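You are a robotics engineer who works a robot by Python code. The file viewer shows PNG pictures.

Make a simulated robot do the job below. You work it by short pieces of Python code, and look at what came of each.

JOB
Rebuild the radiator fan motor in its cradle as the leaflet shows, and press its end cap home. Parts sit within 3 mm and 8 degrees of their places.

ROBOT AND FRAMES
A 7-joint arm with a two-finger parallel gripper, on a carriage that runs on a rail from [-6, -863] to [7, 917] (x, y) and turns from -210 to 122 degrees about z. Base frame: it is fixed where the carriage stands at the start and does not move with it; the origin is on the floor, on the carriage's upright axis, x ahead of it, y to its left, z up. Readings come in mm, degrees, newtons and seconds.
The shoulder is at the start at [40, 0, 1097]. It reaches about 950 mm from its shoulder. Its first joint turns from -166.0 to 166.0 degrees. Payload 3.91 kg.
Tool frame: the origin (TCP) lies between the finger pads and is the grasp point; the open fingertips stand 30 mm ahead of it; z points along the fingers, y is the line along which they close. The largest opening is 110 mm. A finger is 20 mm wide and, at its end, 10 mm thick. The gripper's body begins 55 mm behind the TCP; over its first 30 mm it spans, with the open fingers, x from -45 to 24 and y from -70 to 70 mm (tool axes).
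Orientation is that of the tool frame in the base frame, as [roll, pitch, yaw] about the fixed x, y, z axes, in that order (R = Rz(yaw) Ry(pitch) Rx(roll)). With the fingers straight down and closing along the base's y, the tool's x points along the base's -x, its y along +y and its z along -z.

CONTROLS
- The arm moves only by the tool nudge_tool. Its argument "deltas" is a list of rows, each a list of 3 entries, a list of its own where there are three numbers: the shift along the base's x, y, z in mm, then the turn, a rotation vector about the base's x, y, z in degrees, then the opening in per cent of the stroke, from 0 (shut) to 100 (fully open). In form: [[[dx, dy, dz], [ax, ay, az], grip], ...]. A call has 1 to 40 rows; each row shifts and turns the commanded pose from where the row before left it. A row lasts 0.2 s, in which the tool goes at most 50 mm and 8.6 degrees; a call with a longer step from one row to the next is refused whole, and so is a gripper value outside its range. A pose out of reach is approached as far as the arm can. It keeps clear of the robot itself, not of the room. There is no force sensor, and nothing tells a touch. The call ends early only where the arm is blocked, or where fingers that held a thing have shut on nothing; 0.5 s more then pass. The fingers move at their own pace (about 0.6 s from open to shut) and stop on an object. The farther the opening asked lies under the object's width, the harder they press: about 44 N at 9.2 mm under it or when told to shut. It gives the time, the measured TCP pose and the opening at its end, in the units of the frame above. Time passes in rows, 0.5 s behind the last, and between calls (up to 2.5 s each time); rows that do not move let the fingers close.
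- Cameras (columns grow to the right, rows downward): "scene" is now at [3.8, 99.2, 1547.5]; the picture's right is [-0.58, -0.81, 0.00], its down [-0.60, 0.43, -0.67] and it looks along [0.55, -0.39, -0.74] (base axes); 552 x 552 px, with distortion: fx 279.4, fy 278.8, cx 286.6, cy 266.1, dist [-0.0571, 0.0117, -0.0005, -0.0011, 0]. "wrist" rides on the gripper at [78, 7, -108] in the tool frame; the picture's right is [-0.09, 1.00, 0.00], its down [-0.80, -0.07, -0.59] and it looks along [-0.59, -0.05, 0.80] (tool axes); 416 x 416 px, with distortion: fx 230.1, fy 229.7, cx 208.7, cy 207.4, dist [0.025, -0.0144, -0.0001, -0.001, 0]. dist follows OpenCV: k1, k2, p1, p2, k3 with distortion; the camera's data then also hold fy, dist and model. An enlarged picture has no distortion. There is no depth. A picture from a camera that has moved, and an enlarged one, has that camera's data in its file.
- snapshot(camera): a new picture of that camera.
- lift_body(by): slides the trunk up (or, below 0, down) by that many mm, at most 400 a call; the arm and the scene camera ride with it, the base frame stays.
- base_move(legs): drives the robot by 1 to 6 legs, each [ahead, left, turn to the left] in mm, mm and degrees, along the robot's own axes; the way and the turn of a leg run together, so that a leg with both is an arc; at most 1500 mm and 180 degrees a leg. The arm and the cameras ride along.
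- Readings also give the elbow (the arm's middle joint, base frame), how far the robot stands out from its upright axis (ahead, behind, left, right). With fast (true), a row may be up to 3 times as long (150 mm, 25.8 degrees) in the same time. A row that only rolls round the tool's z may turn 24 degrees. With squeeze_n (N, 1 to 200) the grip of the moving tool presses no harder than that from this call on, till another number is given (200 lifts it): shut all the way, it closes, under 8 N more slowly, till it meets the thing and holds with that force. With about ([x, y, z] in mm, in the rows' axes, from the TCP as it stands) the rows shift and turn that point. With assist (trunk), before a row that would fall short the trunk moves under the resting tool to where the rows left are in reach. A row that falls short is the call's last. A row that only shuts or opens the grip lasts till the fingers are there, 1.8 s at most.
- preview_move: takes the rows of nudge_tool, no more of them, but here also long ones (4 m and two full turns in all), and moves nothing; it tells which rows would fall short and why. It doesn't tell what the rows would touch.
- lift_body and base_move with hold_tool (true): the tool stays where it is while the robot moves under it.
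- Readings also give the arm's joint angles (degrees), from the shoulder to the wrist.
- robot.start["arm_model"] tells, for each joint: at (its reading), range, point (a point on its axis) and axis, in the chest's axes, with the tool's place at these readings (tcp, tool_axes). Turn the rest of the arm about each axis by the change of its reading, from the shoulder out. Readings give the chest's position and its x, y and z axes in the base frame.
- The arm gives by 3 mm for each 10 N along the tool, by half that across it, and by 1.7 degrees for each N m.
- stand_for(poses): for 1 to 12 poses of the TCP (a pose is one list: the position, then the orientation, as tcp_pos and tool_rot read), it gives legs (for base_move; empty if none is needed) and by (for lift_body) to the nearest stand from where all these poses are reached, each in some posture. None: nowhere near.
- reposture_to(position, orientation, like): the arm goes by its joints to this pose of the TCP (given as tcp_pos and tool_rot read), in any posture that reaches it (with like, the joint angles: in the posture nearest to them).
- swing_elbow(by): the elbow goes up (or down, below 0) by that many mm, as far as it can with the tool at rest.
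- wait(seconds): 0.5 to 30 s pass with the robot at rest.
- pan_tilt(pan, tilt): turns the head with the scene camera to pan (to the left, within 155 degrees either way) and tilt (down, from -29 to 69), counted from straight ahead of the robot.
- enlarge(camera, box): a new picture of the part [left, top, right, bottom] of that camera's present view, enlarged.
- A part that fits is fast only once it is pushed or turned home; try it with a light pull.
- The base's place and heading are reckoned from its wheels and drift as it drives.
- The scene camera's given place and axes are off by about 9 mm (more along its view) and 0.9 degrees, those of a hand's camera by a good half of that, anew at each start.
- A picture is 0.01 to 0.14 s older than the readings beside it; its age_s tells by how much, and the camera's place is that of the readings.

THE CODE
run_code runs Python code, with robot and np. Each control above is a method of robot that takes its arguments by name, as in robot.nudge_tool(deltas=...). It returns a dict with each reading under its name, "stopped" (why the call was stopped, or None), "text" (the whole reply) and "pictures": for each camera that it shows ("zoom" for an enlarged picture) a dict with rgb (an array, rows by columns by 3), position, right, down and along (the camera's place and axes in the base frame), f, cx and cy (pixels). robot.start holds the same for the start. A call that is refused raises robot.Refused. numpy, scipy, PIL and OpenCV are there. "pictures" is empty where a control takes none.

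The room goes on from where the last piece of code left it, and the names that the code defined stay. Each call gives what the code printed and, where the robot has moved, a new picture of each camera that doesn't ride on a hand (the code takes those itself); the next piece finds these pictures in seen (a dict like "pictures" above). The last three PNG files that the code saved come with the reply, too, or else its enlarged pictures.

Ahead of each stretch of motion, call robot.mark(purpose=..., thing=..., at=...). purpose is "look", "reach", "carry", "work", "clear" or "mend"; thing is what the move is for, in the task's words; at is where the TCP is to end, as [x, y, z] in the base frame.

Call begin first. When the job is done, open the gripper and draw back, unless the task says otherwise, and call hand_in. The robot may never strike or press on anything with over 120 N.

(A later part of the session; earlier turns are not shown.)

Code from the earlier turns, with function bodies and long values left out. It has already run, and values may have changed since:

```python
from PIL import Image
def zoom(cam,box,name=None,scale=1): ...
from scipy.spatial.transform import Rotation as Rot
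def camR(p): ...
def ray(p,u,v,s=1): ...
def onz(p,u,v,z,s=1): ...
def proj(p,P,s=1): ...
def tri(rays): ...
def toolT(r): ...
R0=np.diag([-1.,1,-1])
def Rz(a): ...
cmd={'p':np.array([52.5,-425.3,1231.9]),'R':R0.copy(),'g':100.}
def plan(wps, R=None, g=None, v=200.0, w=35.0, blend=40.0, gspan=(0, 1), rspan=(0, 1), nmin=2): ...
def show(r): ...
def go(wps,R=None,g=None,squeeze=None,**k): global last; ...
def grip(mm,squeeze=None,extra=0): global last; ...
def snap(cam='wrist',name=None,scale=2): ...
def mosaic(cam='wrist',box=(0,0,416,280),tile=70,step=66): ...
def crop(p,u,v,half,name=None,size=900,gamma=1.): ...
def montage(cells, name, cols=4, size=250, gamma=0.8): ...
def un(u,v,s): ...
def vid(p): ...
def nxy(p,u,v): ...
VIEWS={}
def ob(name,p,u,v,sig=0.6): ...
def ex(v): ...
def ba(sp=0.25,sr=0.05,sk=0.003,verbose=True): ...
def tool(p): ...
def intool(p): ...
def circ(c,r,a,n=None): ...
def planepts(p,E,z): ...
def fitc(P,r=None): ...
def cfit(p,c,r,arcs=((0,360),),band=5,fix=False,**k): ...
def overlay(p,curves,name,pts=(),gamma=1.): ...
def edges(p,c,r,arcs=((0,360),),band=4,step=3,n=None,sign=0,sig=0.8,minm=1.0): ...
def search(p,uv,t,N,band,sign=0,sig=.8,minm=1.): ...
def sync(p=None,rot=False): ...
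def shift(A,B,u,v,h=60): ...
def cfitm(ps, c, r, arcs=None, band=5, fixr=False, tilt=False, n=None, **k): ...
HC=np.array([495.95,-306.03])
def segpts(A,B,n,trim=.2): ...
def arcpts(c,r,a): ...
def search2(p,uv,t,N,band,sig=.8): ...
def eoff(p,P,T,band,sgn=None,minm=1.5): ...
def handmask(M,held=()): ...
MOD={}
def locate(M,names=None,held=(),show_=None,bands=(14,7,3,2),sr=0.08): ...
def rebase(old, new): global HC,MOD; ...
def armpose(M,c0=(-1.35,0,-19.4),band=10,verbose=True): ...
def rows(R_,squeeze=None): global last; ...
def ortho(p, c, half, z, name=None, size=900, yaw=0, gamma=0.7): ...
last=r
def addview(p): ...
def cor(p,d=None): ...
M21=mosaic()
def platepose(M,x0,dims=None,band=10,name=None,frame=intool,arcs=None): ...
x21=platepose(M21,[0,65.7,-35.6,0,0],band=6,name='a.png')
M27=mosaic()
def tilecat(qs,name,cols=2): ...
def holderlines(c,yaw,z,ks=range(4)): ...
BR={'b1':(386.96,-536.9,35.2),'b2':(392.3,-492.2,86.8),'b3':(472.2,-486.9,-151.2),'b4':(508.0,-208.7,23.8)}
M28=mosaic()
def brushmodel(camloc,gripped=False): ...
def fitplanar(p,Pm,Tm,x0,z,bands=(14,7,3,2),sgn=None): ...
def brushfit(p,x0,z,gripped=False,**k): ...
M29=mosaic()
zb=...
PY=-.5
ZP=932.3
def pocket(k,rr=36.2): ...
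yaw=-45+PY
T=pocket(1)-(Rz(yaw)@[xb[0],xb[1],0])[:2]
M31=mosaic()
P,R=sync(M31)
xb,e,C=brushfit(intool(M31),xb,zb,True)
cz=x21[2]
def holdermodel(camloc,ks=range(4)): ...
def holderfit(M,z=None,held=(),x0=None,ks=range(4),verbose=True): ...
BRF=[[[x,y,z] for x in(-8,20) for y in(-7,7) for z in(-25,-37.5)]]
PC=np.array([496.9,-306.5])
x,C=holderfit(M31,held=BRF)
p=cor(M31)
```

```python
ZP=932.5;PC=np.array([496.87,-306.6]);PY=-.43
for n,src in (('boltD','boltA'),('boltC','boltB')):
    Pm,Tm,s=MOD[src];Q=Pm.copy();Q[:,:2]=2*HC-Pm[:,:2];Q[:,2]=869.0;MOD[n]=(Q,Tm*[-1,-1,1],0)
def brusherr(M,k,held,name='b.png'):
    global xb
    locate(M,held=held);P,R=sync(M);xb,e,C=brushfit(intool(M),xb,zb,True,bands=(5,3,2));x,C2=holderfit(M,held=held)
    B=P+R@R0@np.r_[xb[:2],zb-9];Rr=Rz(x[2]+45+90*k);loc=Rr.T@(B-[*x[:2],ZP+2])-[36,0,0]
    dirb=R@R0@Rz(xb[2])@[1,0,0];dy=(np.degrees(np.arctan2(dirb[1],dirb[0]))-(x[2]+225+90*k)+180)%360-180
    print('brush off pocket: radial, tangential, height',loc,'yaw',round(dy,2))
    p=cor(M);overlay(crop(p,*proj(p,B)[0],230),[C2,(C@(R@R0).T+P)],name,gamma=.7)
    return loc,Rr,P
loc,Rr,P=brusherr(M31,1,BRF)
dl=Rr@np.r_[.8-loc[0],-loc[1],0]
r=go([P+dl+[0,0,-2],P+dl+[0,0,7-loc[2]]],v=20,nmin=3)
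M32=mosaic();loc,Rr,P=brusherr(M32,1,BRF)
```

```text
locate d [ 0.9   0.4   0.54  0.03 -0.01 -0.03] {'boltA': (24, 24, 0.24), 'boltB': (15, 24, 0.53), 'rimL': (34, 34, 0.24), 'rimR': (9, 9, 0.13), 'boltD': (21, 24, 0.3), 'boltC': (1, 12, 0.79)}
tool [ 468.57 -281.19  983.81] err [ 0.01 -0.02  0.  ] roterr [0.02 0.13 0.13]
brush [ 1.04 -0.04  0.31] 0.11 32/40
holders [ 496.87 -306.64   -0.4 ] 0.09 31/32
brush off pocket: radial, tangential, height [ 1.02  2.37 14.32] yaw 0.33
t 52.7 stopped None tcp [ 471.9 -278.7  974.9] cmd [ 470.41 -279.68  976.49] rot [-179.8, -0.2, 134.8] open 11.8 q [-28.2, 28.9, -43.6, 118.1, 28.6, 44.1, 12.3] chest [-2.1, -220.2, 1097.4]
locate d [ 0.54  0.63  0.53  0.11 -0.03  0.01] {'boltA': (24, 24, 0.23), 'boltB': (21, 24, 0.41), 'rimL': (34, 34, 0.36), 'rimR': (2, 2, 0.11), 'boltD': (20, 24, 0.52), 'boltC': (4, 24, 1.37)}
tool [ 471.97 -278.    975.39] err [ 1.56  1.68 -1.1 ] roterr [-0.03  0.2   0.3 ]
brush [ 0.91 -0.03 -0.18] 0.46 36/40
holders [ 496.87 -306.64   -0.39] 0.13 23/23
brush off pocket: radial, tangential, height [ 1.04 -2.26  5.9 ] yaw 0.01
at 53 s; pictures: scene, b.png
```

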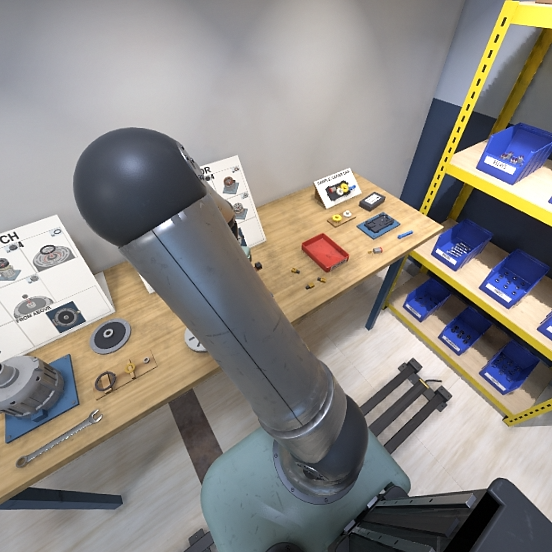

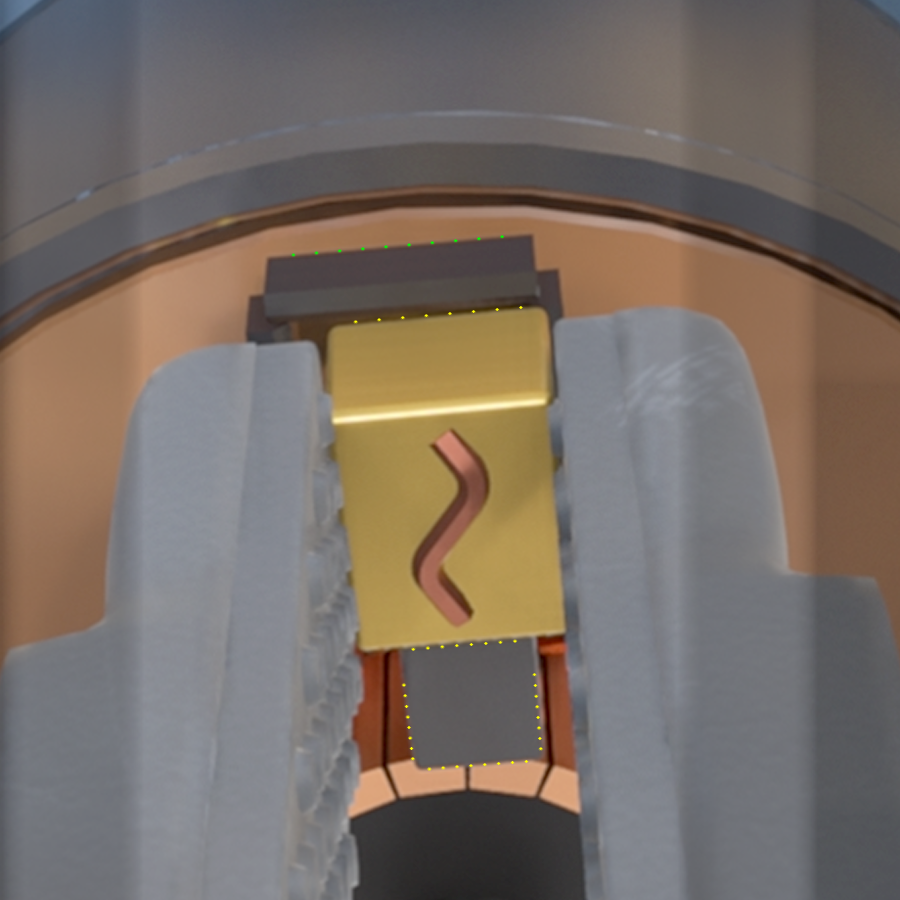

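```python
r=rows([(Rr@np.array([-.8,1.9,0]),0)])
M33=mosaic();loc,Rr,P=brusherr(M33,1,BRF)
```

```text
t 53.2 stopped None tcp [ 471.4 -279.2  975.1] cmd [ 471.18 -279.9   975.39] rot [-179.9, -0.1, 134.8] open 11.8 q [-27.9, 28.9, -43.6, 118.1, 28.6, 44.0, 12.0] chest [-2.2, -220.3, 1097.4]
locate d [-0.38  1.15 -0.01 -0.04  0.06  0.04] {'boltA': (24, 24, 0.33), 'boltB': (20, 24, 0.46), 'rimL': (34, 34, 0.25), 'rimR': (2, 2, 0.06), 'boltD': (24, 24, 0.38), 'boltC': (8, 24, 1.02)}
tool [ 471.41 -279.64  974.61] err [ 0.23  0.26 -0.79] roterr [0.03 0.17 0.32]
brush [ 0.93  0.03 -0.57] 0.42 31/40
holders [ 496.87 -306.67   -0.34] 0.11 25/25
brush off pocket: radial, tangential, height [ 0.27 -0.86  5.11] yaw -0.41
at 53 s; pictures: scene, b.png
```

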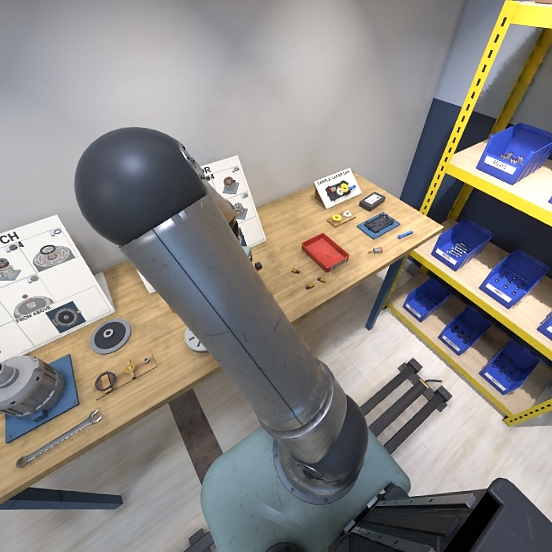

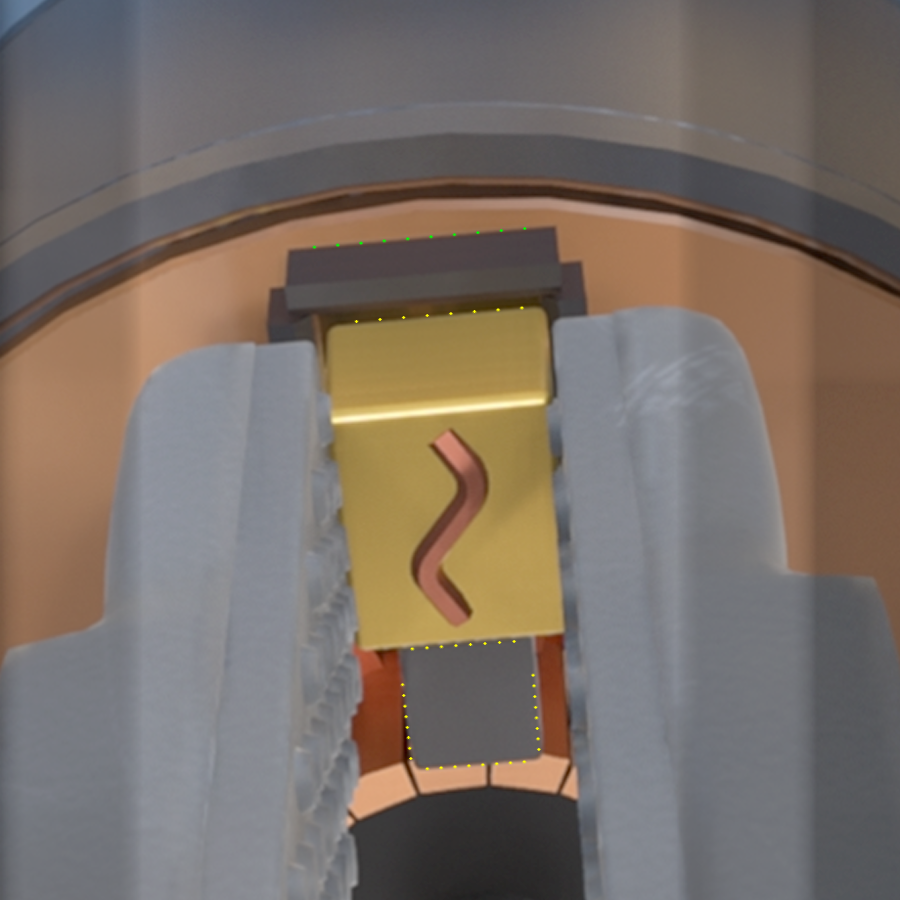

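```python
r=rows([(Rr@np.array([-.2,.7,-1.2]),0),([0,0,-3.5],0)])
M34=mosaic();loc,Rr,P=brusherr(M34,1,BRF)
```

```text
t 54.2 stopped None tcp [ 469.3 -282.1  971.8] cmd [ 471.05 -280.28  969.91] rot [-179.9, -0.1, 134.7] open 11.8 q [-27.5, 29.1, -43.3, 118.6, 29.0, 43.3, 11.5] chest [-2.3, -220.2, 1097.4]
locate d [ 2.24 -0.35 -0.68  0.05 -0.02  0.01] {'boltA': (24, 24, 0.26), 'boltB': (17, 24, 0.52), 'rimL': (34, 34, 0.3), 'boltD': (22, 24, 0.43)}
tool [ 469.88 -281.35  970.21] err [-1.17 -1.07  0.31] roterr [-0.    0.12  0.27]
brush [ 1.03 -0.11  0.15] 0.14 18/40
holders [ 495.94 -306.98    0.36] 0.09 24/24
brush off pocket: radial, tangential, height [-0.42  0.25  0.72] yaw -0.44
at 54 s; pictures: scene, b.png
```

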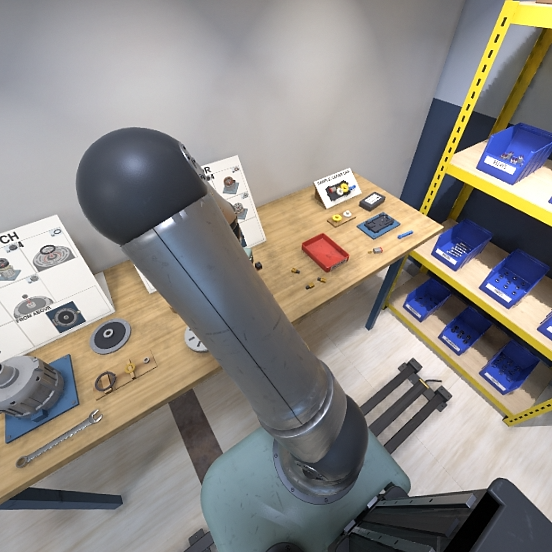

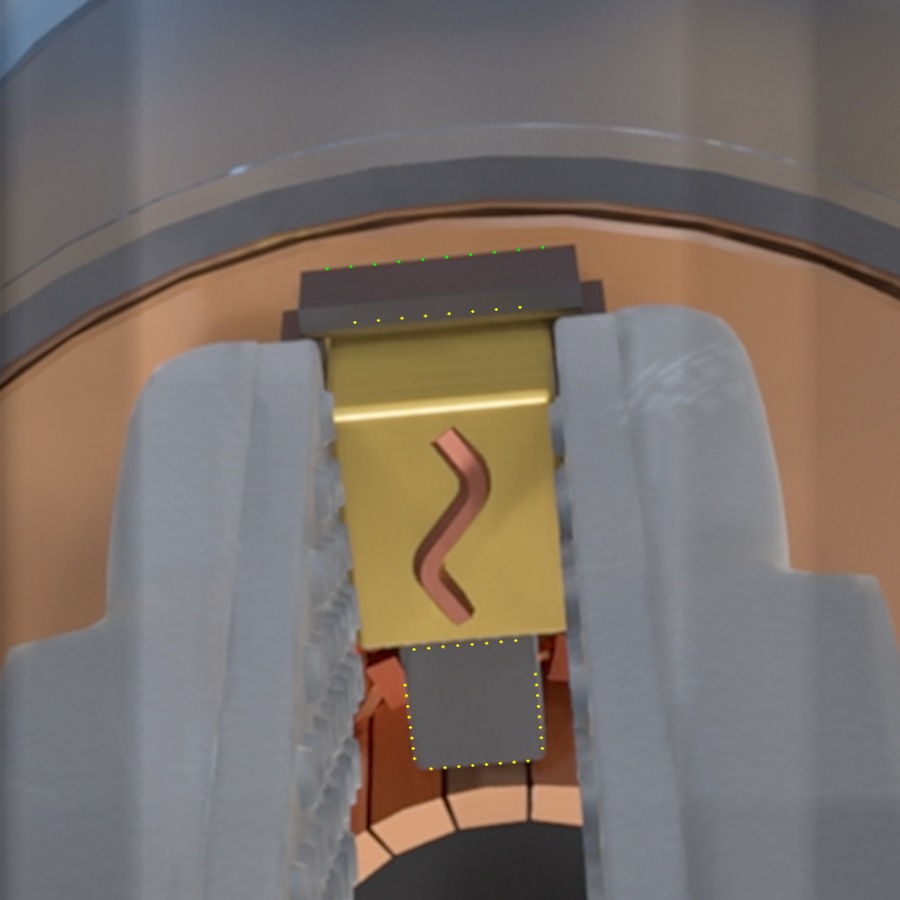

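```python
robot.mark(purpose='clear',thing='first brush',at=list(P))
r=grip(23)
M35=mosaic();locate(M35);P,R=sync(M35);x,C2=holderfit(M35,held=BRF);PC,PY=x[:2],x[2]
xx,e,C=brushfit(cor(M35),(*pocket(1,36),PY-45),ZP+11);print(pocket(1,36))
p=cor(M35);overlay(crop(p,*proj(p,[*pocket(1,30),940])[0],230),[C2,C],'a.png',gamma=.7)
if np.linalg.norm(xx[:2]-pocket(1,36))<1.2:
    b=BR['b2'];robot.mark(purpose='reach',thing='second brush',at=[b[0],b[1],895])
    r=go([[*P[:2],1015],[*b[:2],1005],[*b[:2],925]],R=Rz(b[2]-180)@R0,v=180,w=42,blend=35,rspan=(.15,.9))
    M36=mosaic();P,R=sync(M36)
    x,e,C=brushfit(cor(M36),b,870.5,bands=(20,10,4,2));p=cor(M36);overlay(crop(p,*proj(p,[*b[:2],870])[0],300),[C],'b.png',gamma=.7)
```

```text
t 54.7 stopped None tcp [ 469.4 -282.1  971.8] cmd [ 469.88 -281.35  970.21] rot [-179.9, -0.1, 134.7] open 23.1 q [-27.5, 29.1, -43.3, 118.6, 29.0, 43.3, 11.5] chest [-2.2, -220.2, 1097.4]
locate d [ 2.08 -0.33 -0.52  0.05 -0.02  0.02] {'boltA': (24, 24, 0.26), 'boltB': (16, 24, 0.55), 'rimL': (34, 34, 0.32), 'boltD': (23, 24, 0.38)}
tool [ 469.72 -281.33  970.26] err [-0.16  0.03  0.05] roterr [0.   0.13 0.28]
holders [ 496.46 -306.42   -0.89] 0.4 21/22
brush [ 469.99 -281.54  -44.96] 0.33 39/56
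[ 471.4  -280.57]
at 55 s; pictures: scene, a.png
```

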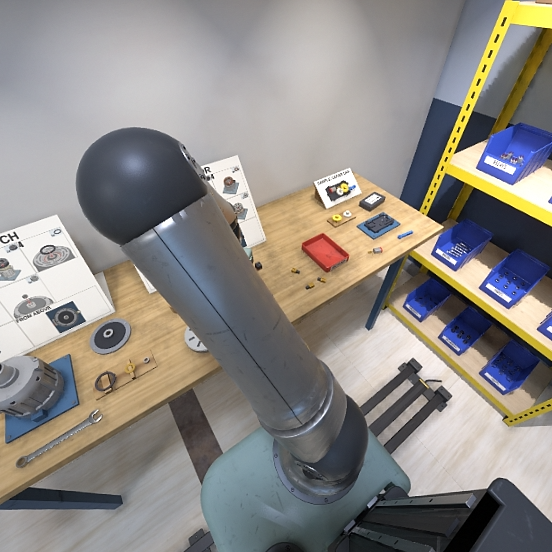

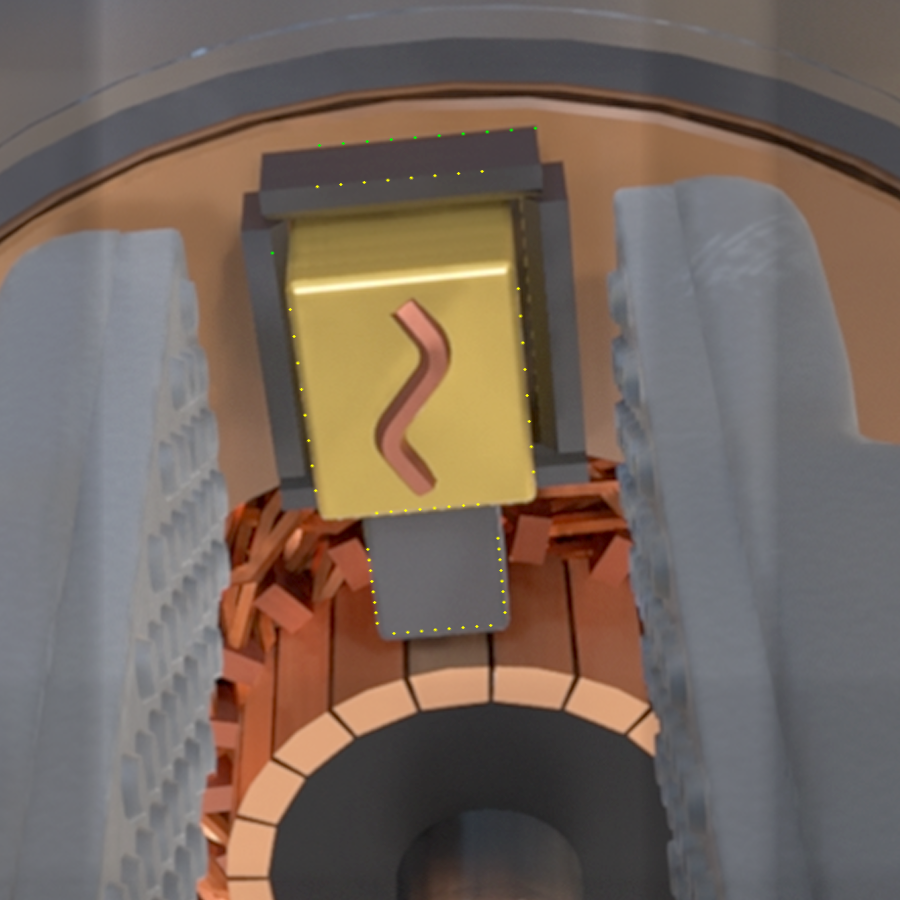

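```python
PC=np.array([495.94,-306.98]);PY=.36
x,C2=holderfit(M35);PC,PY=x[:2],x[2];print(pocket(1,36))
b=BR['b2'];robot.mark(purpose='reach',thing='second brush',at=[b[0],b[1],895])
r=go([[*P[:2],1018],[*b[:2],1005],[*b[:2],925]],R=Rz(b[2]-180)@R0,v=180,w=42,blend=30,rspan=(.15,.9))
M36=mosaic();P,R=sync(M36)
x,e,C=brushfit(cor(M36),b,870.5,bands=(20,10,4,2));p=cor(M36);overlay(crop(p,*proj(p,[*b[:2],870])[0],300),[C],'b.png',gamma=.7)
```

```text
holders [ 496.01 -306.9     0.27] 0.37 38/40
[ 470.43 -281.56]
t 57.8 stopped None tcp [ 395.4 -490.8  924.6] cmd [ 392.3 -492.2  925. ] rot [-179.9, 0.3, 87.1] open 23.1 q [-1.9, 39.9, -49.0, 117.5, 44.6, 43.1, 17.9] chest [-2.2, -220.2, 1097.5]
tool [ 395.5  -491.73  924.35] err [ 3.2   0.47 -0.65] roterr [-0.25  0.07  0.36]
brush [ 392.39 -493.3    86.67] 0.29 56/58
at 58 s; pictures: scene, b.png
```

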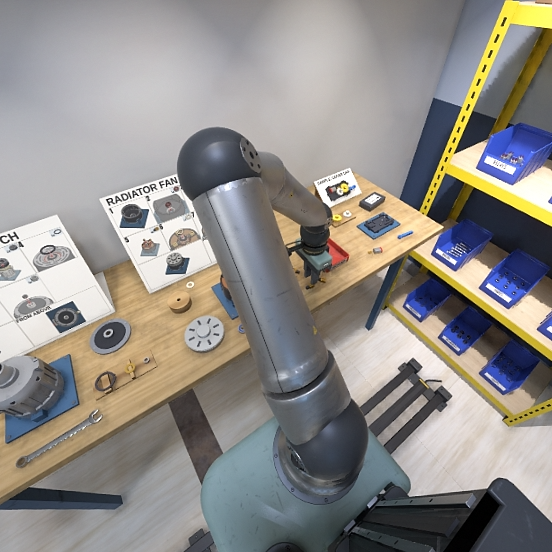

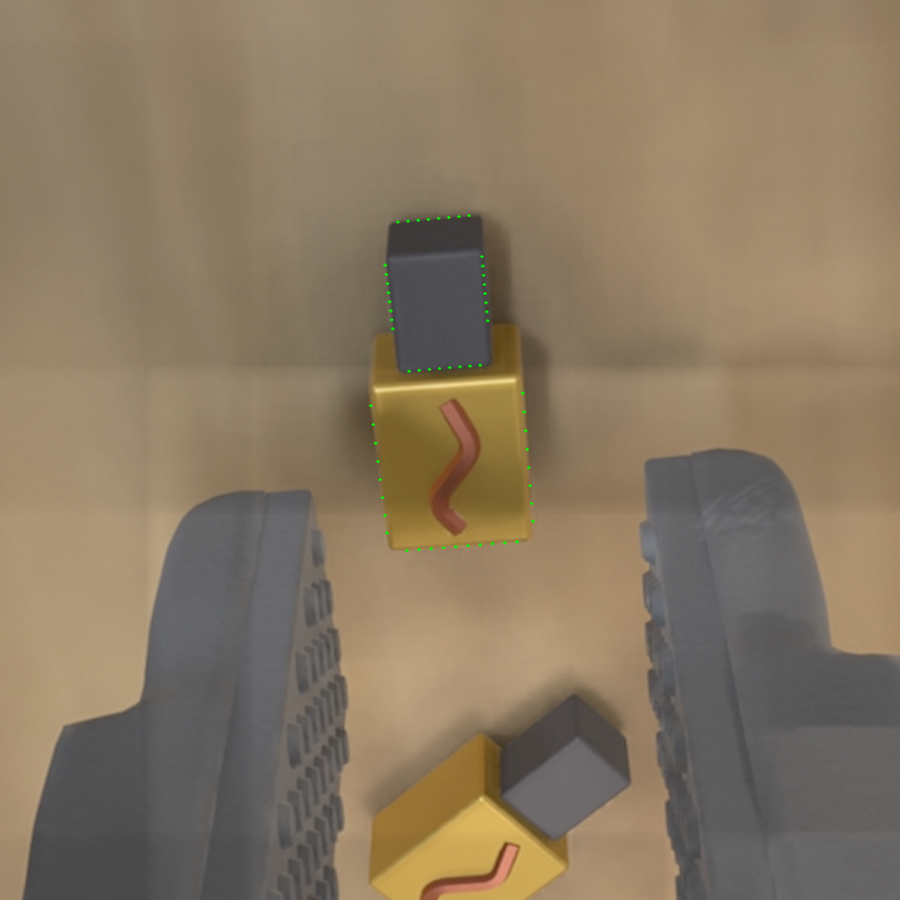

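```python
EE=np.array([2.5,-.3,.3]);EM=np.array([.35,-.55,1.1]);EH=[]
def sync(p):
    global EE
    P,R=tool(p);e=Rot.from_matrix(R@cmd['R'].T).as_rotvec(degrees=True);EE=EE+P-cmd['p'];EH.append(EE.copy())
    print('tool',P,'err',P-cmd['p'],'E',EE,'roterr',e);cmd['p']=P
    return P,R
def lead(k=.8): return k*(EE-EM)
def avgpose(M):
    # no landmark in view: average the camera's and the TCP's readings
    k=addview(M);VIEWS[k]['d']=np.zeros(6);P,R=tool(M);VIEWS[k]['d'][:3]=(np.array(M['read']['tcp_pos'])-[0,0,.3]-P)/2
def pickbrush(x,rev,ztop=870.2):
    global xb,zb,P,R,MA,MB
    T=np.r_[x[:2],895.0]+lead()
    go([T+[0,0,17],T],v=60,nmin=3)
    MA=mosaic();avgpose(MA);P,R=sync(MA);zb=ztop-P[2]
    xb,e,C=brushfit(intool(MA),(*(R0@R.T@(np.r_[x[:2],ztop]-P))[:2],180*rev),zb,bands=(20,10,4,2));p=intool(MA);overlay(crop(p,*proj(p,[0,0,zb])[0],230),[C],'a.png',gamma=.7);print('zb',zb)
    if e<.8 and np.abs(xb[:2]).max()<2.8 and -26.8<zb<-23.3:
        grip(0,squeeze=20);MB=mosaic();avgpose(MB);P,R=sync(MB);zb=ztop-P[2]
        xb,e,C=brushfit(intool(MB),(xb[0],0,180*rev),zb,True);p=intool(MB);overlay(crop(p,*proj(p,[0,0,zb])[0],230),[C],'a.png',gamma=.7);return 10.5<last['opening']<13
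    return False
BRR=[[[x_,y,z] for x_ in(-21,10) for y in(-7,7) for z in(-25,-36)]]
def carrybrush(k,rev,thing,rspan=(.2,.9)):
    yaw=(PY+45+90*k+(0 if rev else 180)+180)%360-180;T=np.r_[pocket(k,36.8)-(Rz(yaw)@[xb[0],xb[1],0])[:2],ZP+11-zb]
    robot.mark(purpose='carry',thing=thing,at=list(T));T=T+lead(1)
    go([[*P[:2],1018],[*T[:2],1018],T+[0,0,13.5]],R=Rz(yaw-.25)@R0,v=170,w=42,blend=40,rspan=rspan)
if pickbrush(x,1):
    carrybrush(3,1,'second brush')
    M38=mosaic();loc,Rr,P=brusherr(M38,3,BRR)
    Image.fromarray(M38['rgb']).resize((1238,836),Image.LANCZOS).save('c.png')
```

```text
t 59.0 stopped None tcp [ 391.  -492.7  896.7] cmd [ 394.11 -493.1   894.36] rot [-179.9, 0.3, 87.1] open 23.1 q [1.3, 42.4, -45.3, 117.9, 47.9, 40.0, 14.8] chest [-2.2, -220.2, 1097.5]
tool [ 391.32 -492.94  895.72] err [-2.78  0.16  1.36] E [-0.28 -0.14  1.66] roterr [-0.24  0.04  0.26]
brush [ -1.39   0.6  179.33] 0.34 44/58
zb -25.516326916362345
t 60.0 stopped None tcp [ 390.6 -493.2  896.7] cmd [ 391.32 -492.94  895.72] rot [-179.9, 0.3, 87.0] open 12.0 q [1.4, 42.4, -45.3, 117.9, 47.9, 40.0, 14.7] chest [-2.2, -220.2, 1097.5]
tool [ 390.93 -493.45  895.67] err [-0.39 -0.5  -0.05] E [-0.68 -0.64  1.61] roterr [-0.24  0.02  0.25]
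brush [ -1.47  -0.05 180.54] 0.34 36/42
t 63.3 stopped None tcp [ 523.6 -335.   982.1] cmd [ 522.2  -333.89  982.97] rot [179.9, -0.2, 134.8] open 12.0 q [-18.8, 35.7, -42.8, 105.7, 30.9, 51.0, 6.6] chest [-2.3, -220.2, 1097.6]
locate d [-0.14  1.16  1.08  0.02  0.08  0.08] {'boltA': (24, 24, 0.26), 'rimL': (31, 31, 0.4), 'rimR': (12, 12, 0.31), 'boltD': (24, 24, 0.23)}
tool [ 524.02 -335.78  982.22] err [ 1.81 -1.89 -0.76] E [ 1.14 -2.54  0.85] roterr [ 0.27  0.08 -0.21]
brush [ -1.63   0.08 180.76] 0.45 27/42
holders [ 495.93 -306.78    0.32] 0.51 62/65
brush off pocket: radial, tangential, height [ 2.59 -0.7  13.26] yaw 0.26
at 63 s; pictures: scene, a.png, b.png, c.png
```

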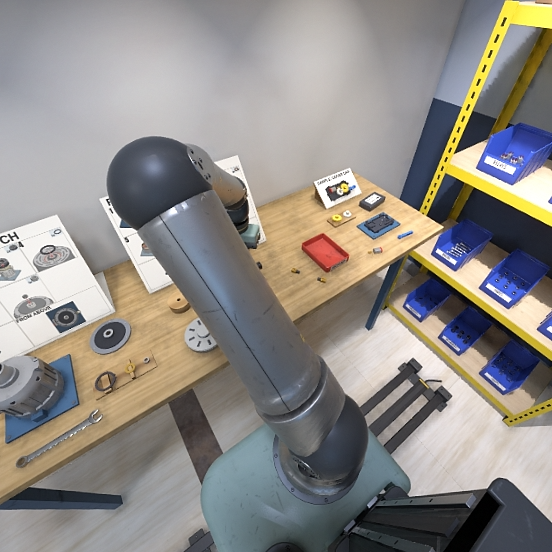

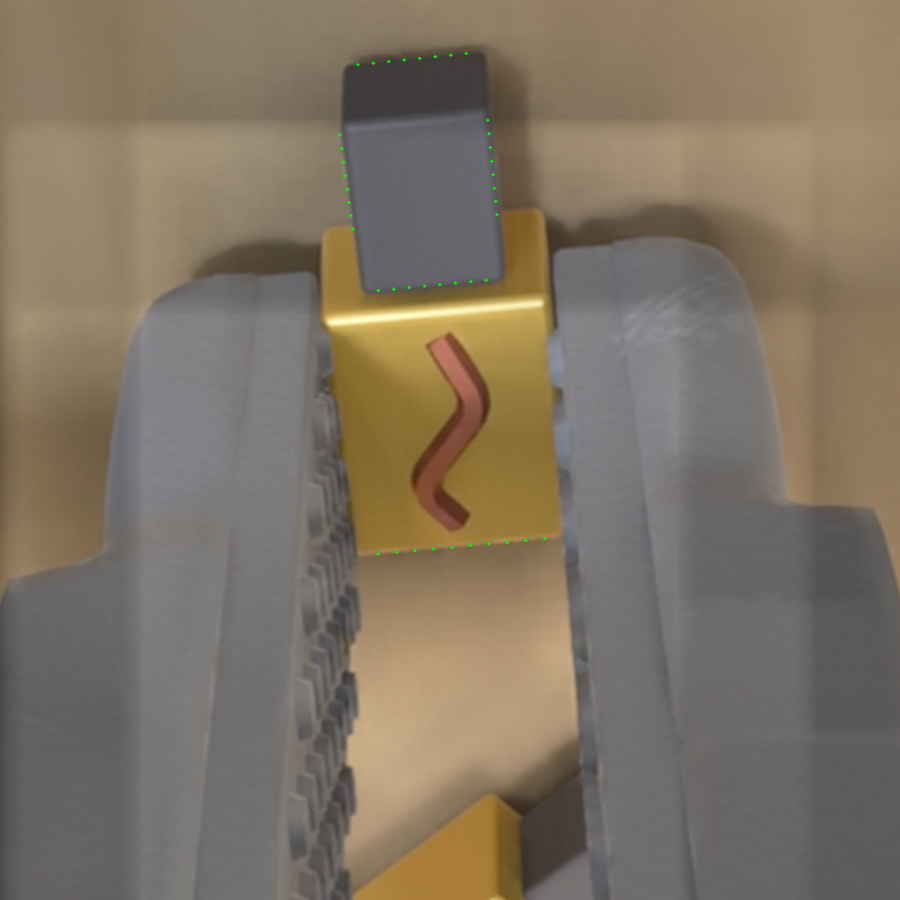

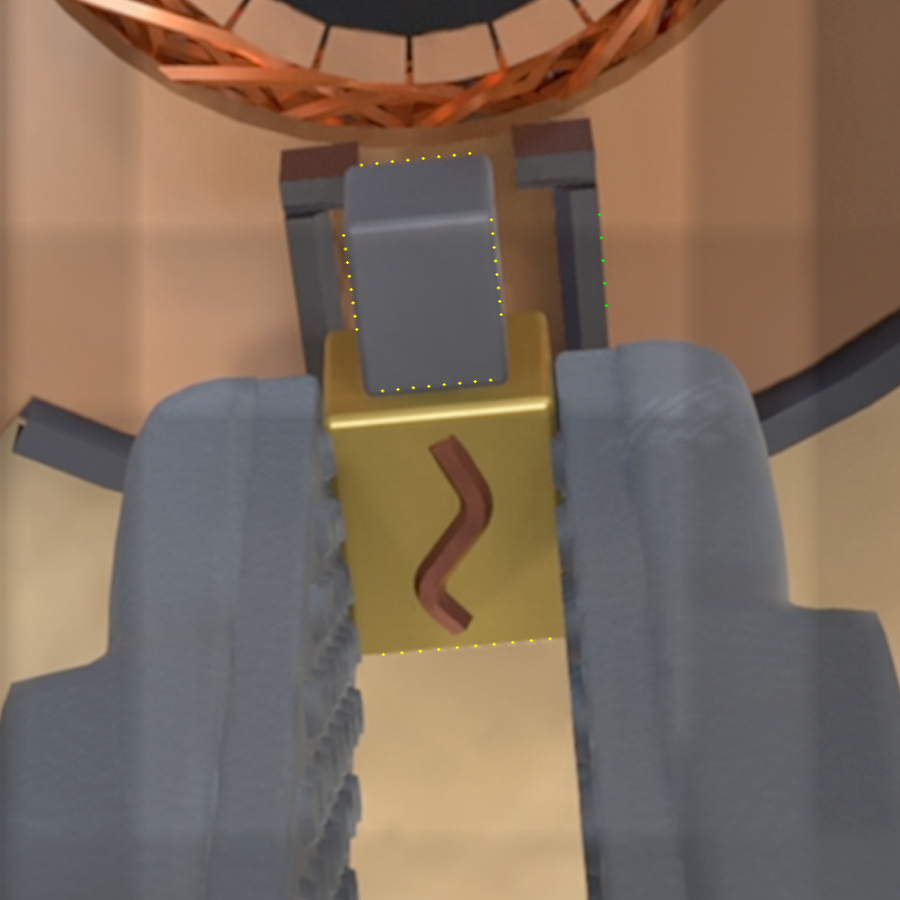

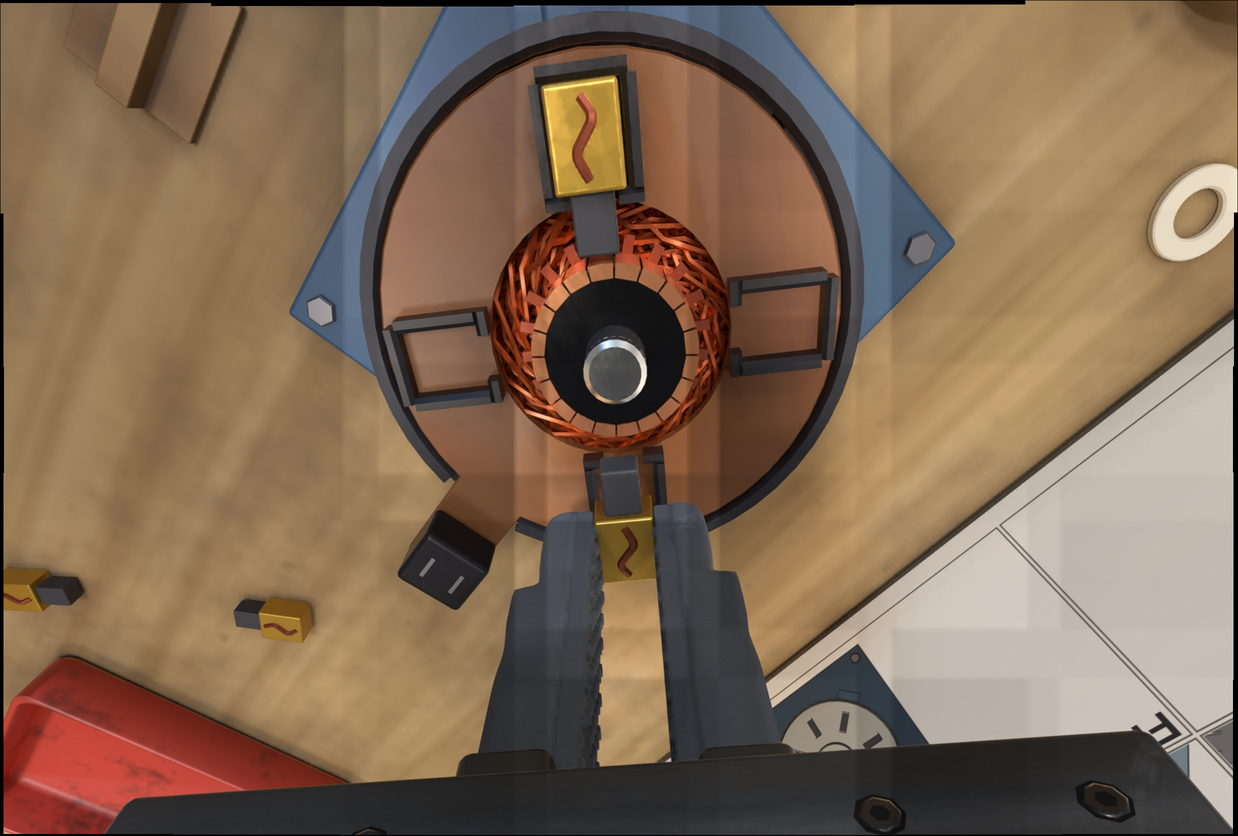

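```python
def approach(loc,Rr,rad=.9,h=6.8):
    dl=Rr@np.r_[rad-loc[0],-loc[1],h-loc[2]]+lead(.6)
    return rows([(dl*[.7,.7,.4],0),(dl*[.3,.3,.6],0)])
approach(loc,Rr)
M39=mosaic();loc,Rr,P=brusherr(M39,3,BRR)
print(cfit(cor(M39),[496.85,-306.55,943.9],14.265,band=10,sign=1))
```

```text
t 64.1 stopped None tcp [ 522.6 -334.4  977. ] cmd [ 523.78 -335.29  975.61] rot [179.9, -0.2, 135.2] open 12.0 q [-18.5, 36.0, -42.2, 106.2, 31.2, 50.1, 5.9] chest [-2.3, -220.2, 1097.6]
locate d [ 0.73 -0.94  0.52  0.01  0.04  0.03] {'boltA': (24, 24, 0.23), 'rimL': (34, 34, 0.43), 'rimR': (11, 11, 0.3), 'boltD': (24, 24, 0.24)}
tool [ 522.64 -335.14  975.82] err [-1.14  0.15  0.22] E [-0.01 -2.39  1.07] roterr [0.26 0.02 0.21]
brush [ -1.58  -0.05 180.3 ] 0.39 29/42
holders [ 495.96 -306.76    0.33] 0.51 54/62
brush off pocket: radial, tangential, height [ 1.22 -1.37  6.86] yaw 0.21
(array([ 496.9 , -306.56,  943.9 ]), 14.262, 0.031, 120)
at 64 s; pictures: scene, b.png
```

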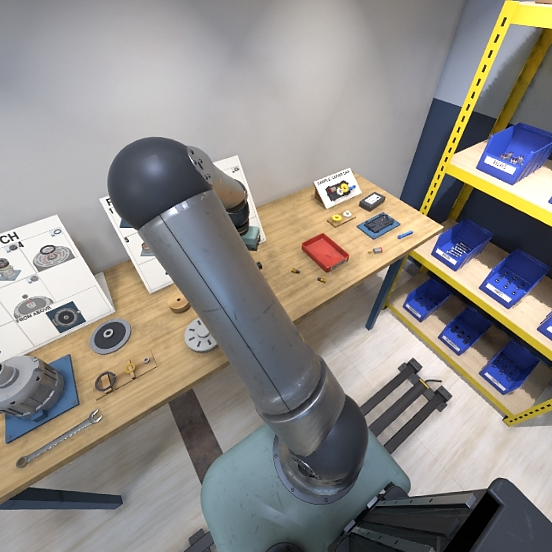

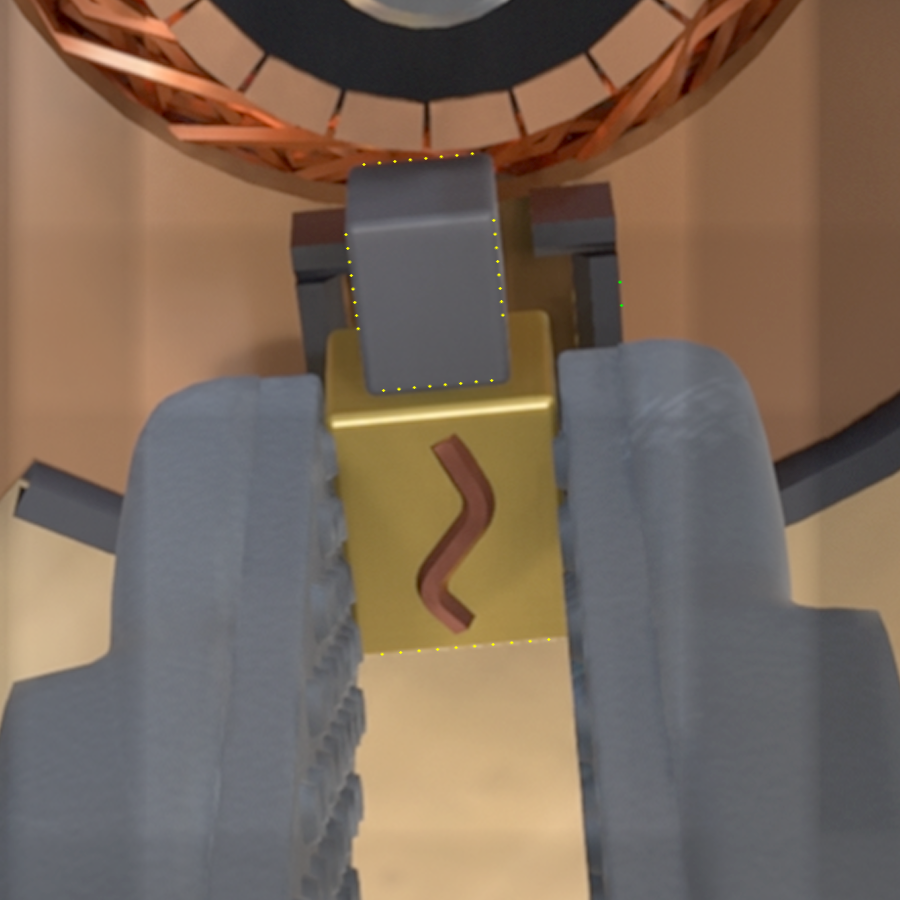

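```python
def seat(k,held,loc,Rr,rad=.25):
    global MC,P
    for it in range(2):
        if abs(loc[0]-rad)<.8 and abs(loc[1])<.85 and loc[2]<7: break
        rows([(Rr@np.r_[rad-loc[0],-loc[1],min(0,5.6-loc[2])]+lead(.2)*[1,1,0],0)])
        MC=mosaic();loc,Rr,P=brusherr(MC,k,held,'a.png')
    if abs(loc[0]-rad)<1. and abs(loc[1])<1.:
        dl=Rr@np.r_[rad-loc[0],-loc[1],0]*.7
        rows([(dl+[0,0,-1.5],0),([0,0,.5-loc[2]+1.5],0)])
        MC=mosaic();loc,Rr,P=brusherr(MC,k,held,'b.png')
    return loc,Rr
loc,Rr=seat(3,BRR,loc,Rr,.35)
```

```text
t 64.7 stopped None tcp [ 522.9 -333.6  976.9] cmd [ 522.92 -333.92  974.56] rot [179.9, -0.2, 135.2] open 12.0 q [-18.5, 36.1, -42.1, 106.1, 31.3, 50.1, 6.0] chest [-2.3, -220.2, 1097.6]
locate d [-0.09 -0.64  1.18  0.05  0.02  0.06] {'boltA': (24, 24, 0.19), 'rimL': (34, 34, 0.41), 'rimR': (11, 11, 0.27), 'boltD': (24, 24, 0.32)}
tool [ 523.46 -334.03  974.95] err [ 0.54 -0.11  0.39] E [ 0.53 -2.49  1.45] roterr [0.27 0.06 0.22]
brush [ -1.41  -0.61 177.28] 0.6 30/42
holders [ 495.87 -306.88    0.35] 0.53 56/62
brush off pocket: radial, tangential, height [ 1.16 -0.45  5.99] yaw -2.83
t 65.1 stopped None tcp [ 522.7 -332.9  975.5] cmd [ 523.24 -333.53  974.56] rot [179.9, -0.2, 135.2] open 12.0 q [-18.7, 36.0, -42.1, 106.2, 31.3, 50.0, 6.2] chest [-2.2, -220.1, 1097.6]
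locate d [ 0.6  -1.25  0.48  0.06 -0.05  0.02] {'boltA': (24, 24, 0.14), 'rimL': (34, 34, 0.42), 'rimR': (10, 10, 0.23), 'boltD': (24, 24, 0.34)}
tool [ 523.04 -332.74  975.05] err [-0.19  0.79  0.49] E [ 0.34 -1.7   1.94] roterr [0.26 0.07 0.23]
brush [ -1.67   0.29 180.5 ] 0.3 26/42
holders [ 495.89 -306.88    0.36] 0.51 56/62
brush off pocket: radial, tangential, height [-0.31  1.05  6.09] yaw 0.4
at 65 s; pictures: scene, a.png
```

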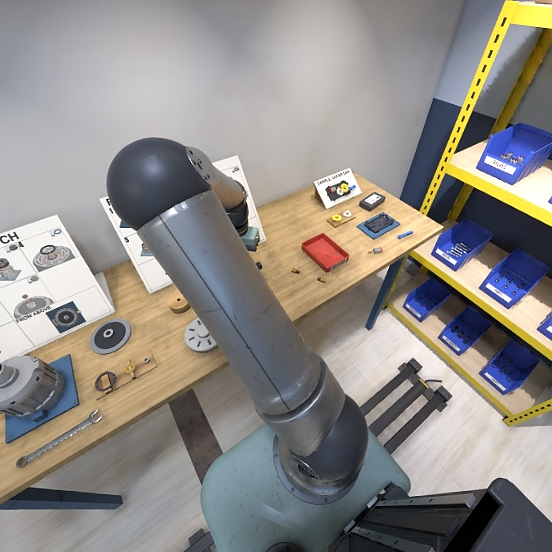

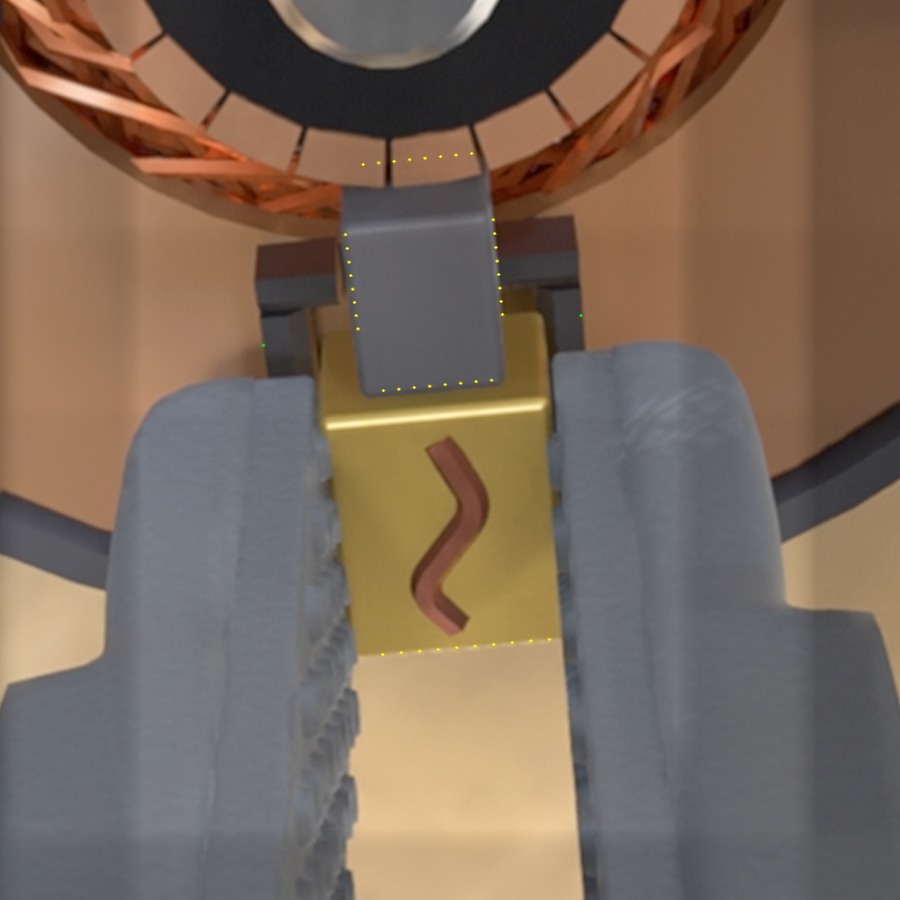

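```python
xb=np.array([-1.55,0,180.2])
def brusherr(M,k,held,name='b.png'):
    locate(M,held=held);P,R=sync(M);x,C2=holderfit(M,held=held)
    u,v=np.round(proj(intool(M),[xb[0],0,zb])[0]).astype(int);print('slip px',shift(MB,M,u,v,h=42))
    B=P+R@R0@np.r_[xb[0],0,zb-9];Rr=Rz(x[2]+45+90*k);loc=Rr.T@(B-[*x[:2],ZP+2])-[36,0,0]
    print('brush off pocket: radial, tangential, height',loc)
    p=cor(M);overlay(crop(p,*proj(p,B)[0],230),[C2],name,gamma=.7)
    return loc,Rr,P
rows([(Rr@np.array([.45,-.55,-1.3]),0),([0,0,-4.3],0)])
MC=mosaic();loc,Rr,P=brusherr(MC,3,BRR)
```

```text
t 65.8 stopped None tcp [ 523.2 -332.3  969.8] cmd [ 522.98 -333.45  969.45] rot [179.9, -0.2, 135.2] open 12.0 q [-18.3, 36.5, -41.7, 106.4, 31.7, 49.4, 5.8] chest [-2.0, -220.2, 1097.6]
locate d [0.96 0.07 0.76 0.03 0.   0.04] {'boltA': (24, 24, 0.2), 'rimL': (34, 34, 0.42), 'rimR': (10, 10, 0.31), 'boltD': (24, 24, 0.23)}
tool [ 522.79 -333.14  970.28] err [-0.18  0.3   0.83] E [ 0.15 -1.4   2.77] roterr [0.31 0.07 0.22]
holders [ 495.98 -306.76    0.34] 0.46 50/60
slip px [-0.12 -0.13  0.65]
brush off pocket: radial, tangential, height [-0.09  0.18  1.32]
at 66 s; pictures: scene, b.png
```

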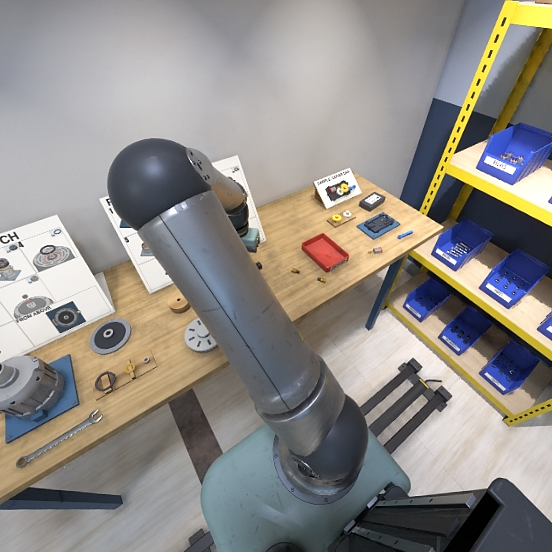

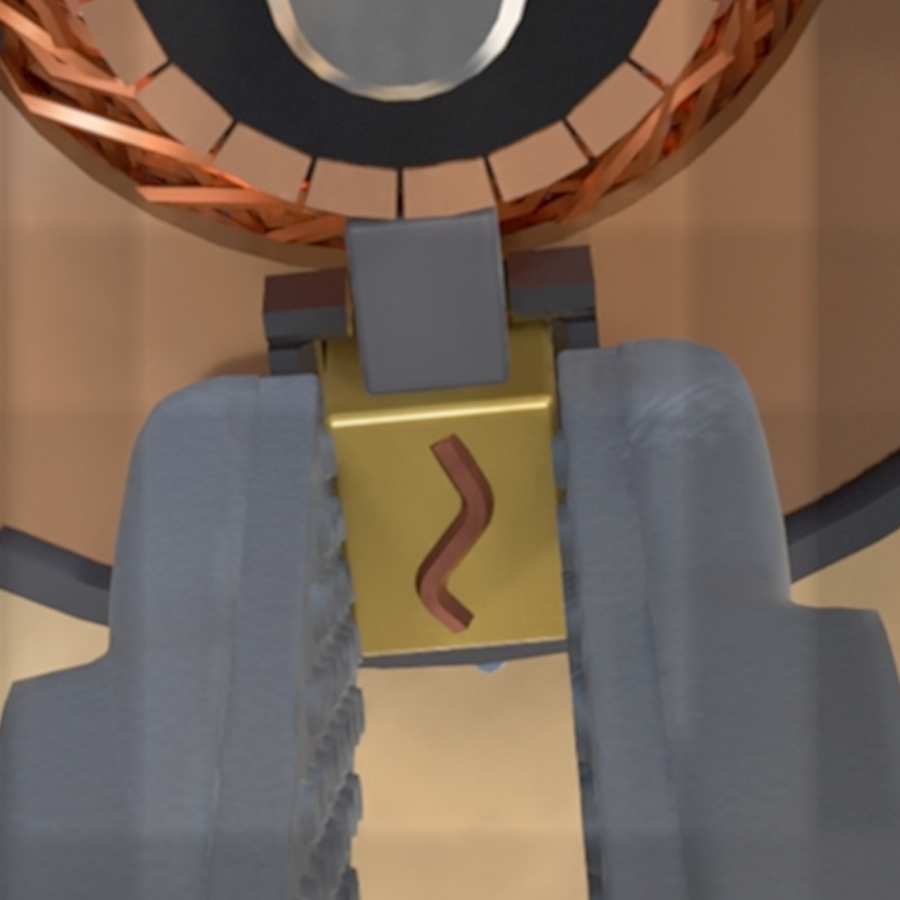

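```python
def releasebrush(k,thing):
    global PC,PY,P,R,MD
    robot.mark(purpose='clear',thing=thing,at=list(P))
    grip(23)
    MD=mosaic();locate(MD);P,R=sync(MD);x,C2=holderfit(MD);PC,PY=x[:2],x[2]
    xx,e,C=brushfit(cor(MD),(*pocket(k,36),PY+225+90*k),ZP+11);print(pocket(k,36))
    p=cor(MD);overlay(crop(p,*proj(p,[*pocket(k,30),940])[0],230),[C2,C],'c.png',gamma=.7);return np.linalg.norm(xx[:2]-pocket(k,36))
if releasebrush(3,'second brush')<1.2:
    b=BR['b3'];robot.mark(purpose='reach',thing='third brush',at=[b[0],b[1],895]);T=np.r_[b[:2],925]+lead(1)
    r=go([[*P[:2],1020],[*T[:2],1010],T],R=Rz(b[2]+180-.25)@R0,v=180,w=42,blend=30,rspan=(.12,.97))
    M41=mosaic();locate(M41);P,R=sync(M41)
    x,e,C=brushfit(cor(M41),b,870.2,bands=(20,10,4,2));p=cor(M41);overlay(crop(p,*proj(p,[*b[:2],870])[0],300),[C],'b.png',gamma=.7)
```

```text
t 66.4 stopped None tcp [ 522.9 -332.3  969.9] cmd [ 522.79 -333.14  970.28] rot [179.9, -0.2, 135.2] open 22.8 q [-18.3, 36.5, -41.7, 106.5, 31.7, 49.4, 5.8] chest [-2.2, -220.2, 1097.6]
locate d [1.15 0.2  0.09 0.03 0.01 0.04] {'boltA': (24, 24, 0.21), 'rimL': (34, 34, 0.45), 'rimR': (18, 18, 0.52), 'boltD': (24, 24, 0.24), 'boltC': (6, 24, 1.3)}
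tool [ 522.7  -333.02  969.82] err [-0.1   0.12 -0.46] E [ 0.06 -1.28  2.31] roterr [0.3  0.06 0.22]
holders [ 495.96 -306.81    0.29] 0.55 69/80
brush [ 522.45 -332.59  495.62] 0.3 31/58
[ 521.54 -332.13]
t 69.5 stopped None tcp [ 472.8 -487.4  925.5] cmd [ 471.91 -487.63  926.21] rot [179.9, -0.4, -151.6] open 22.8 q [13.8, 38.0, -23.4, 104.7, 21.0, 41.9, -76.8] chest [-2.3, -220.2, 1097.8]
locate d [ 0.42 -0.35  0.03 -0.01 -0.01 -0.01] {'boltA': (24, 24, 0.33)}
tool [ 473.19 -486.56  924.87] err [ 1.29  1.07 -1.34] E [ 1.34 -0.21  0.97] roterr [-0.08  0.33 -0.08]
brush [ 471.84 -486.83 -150.91] 0.27 56/58
at 70 s; pictures: scene, c.png, b.png
```

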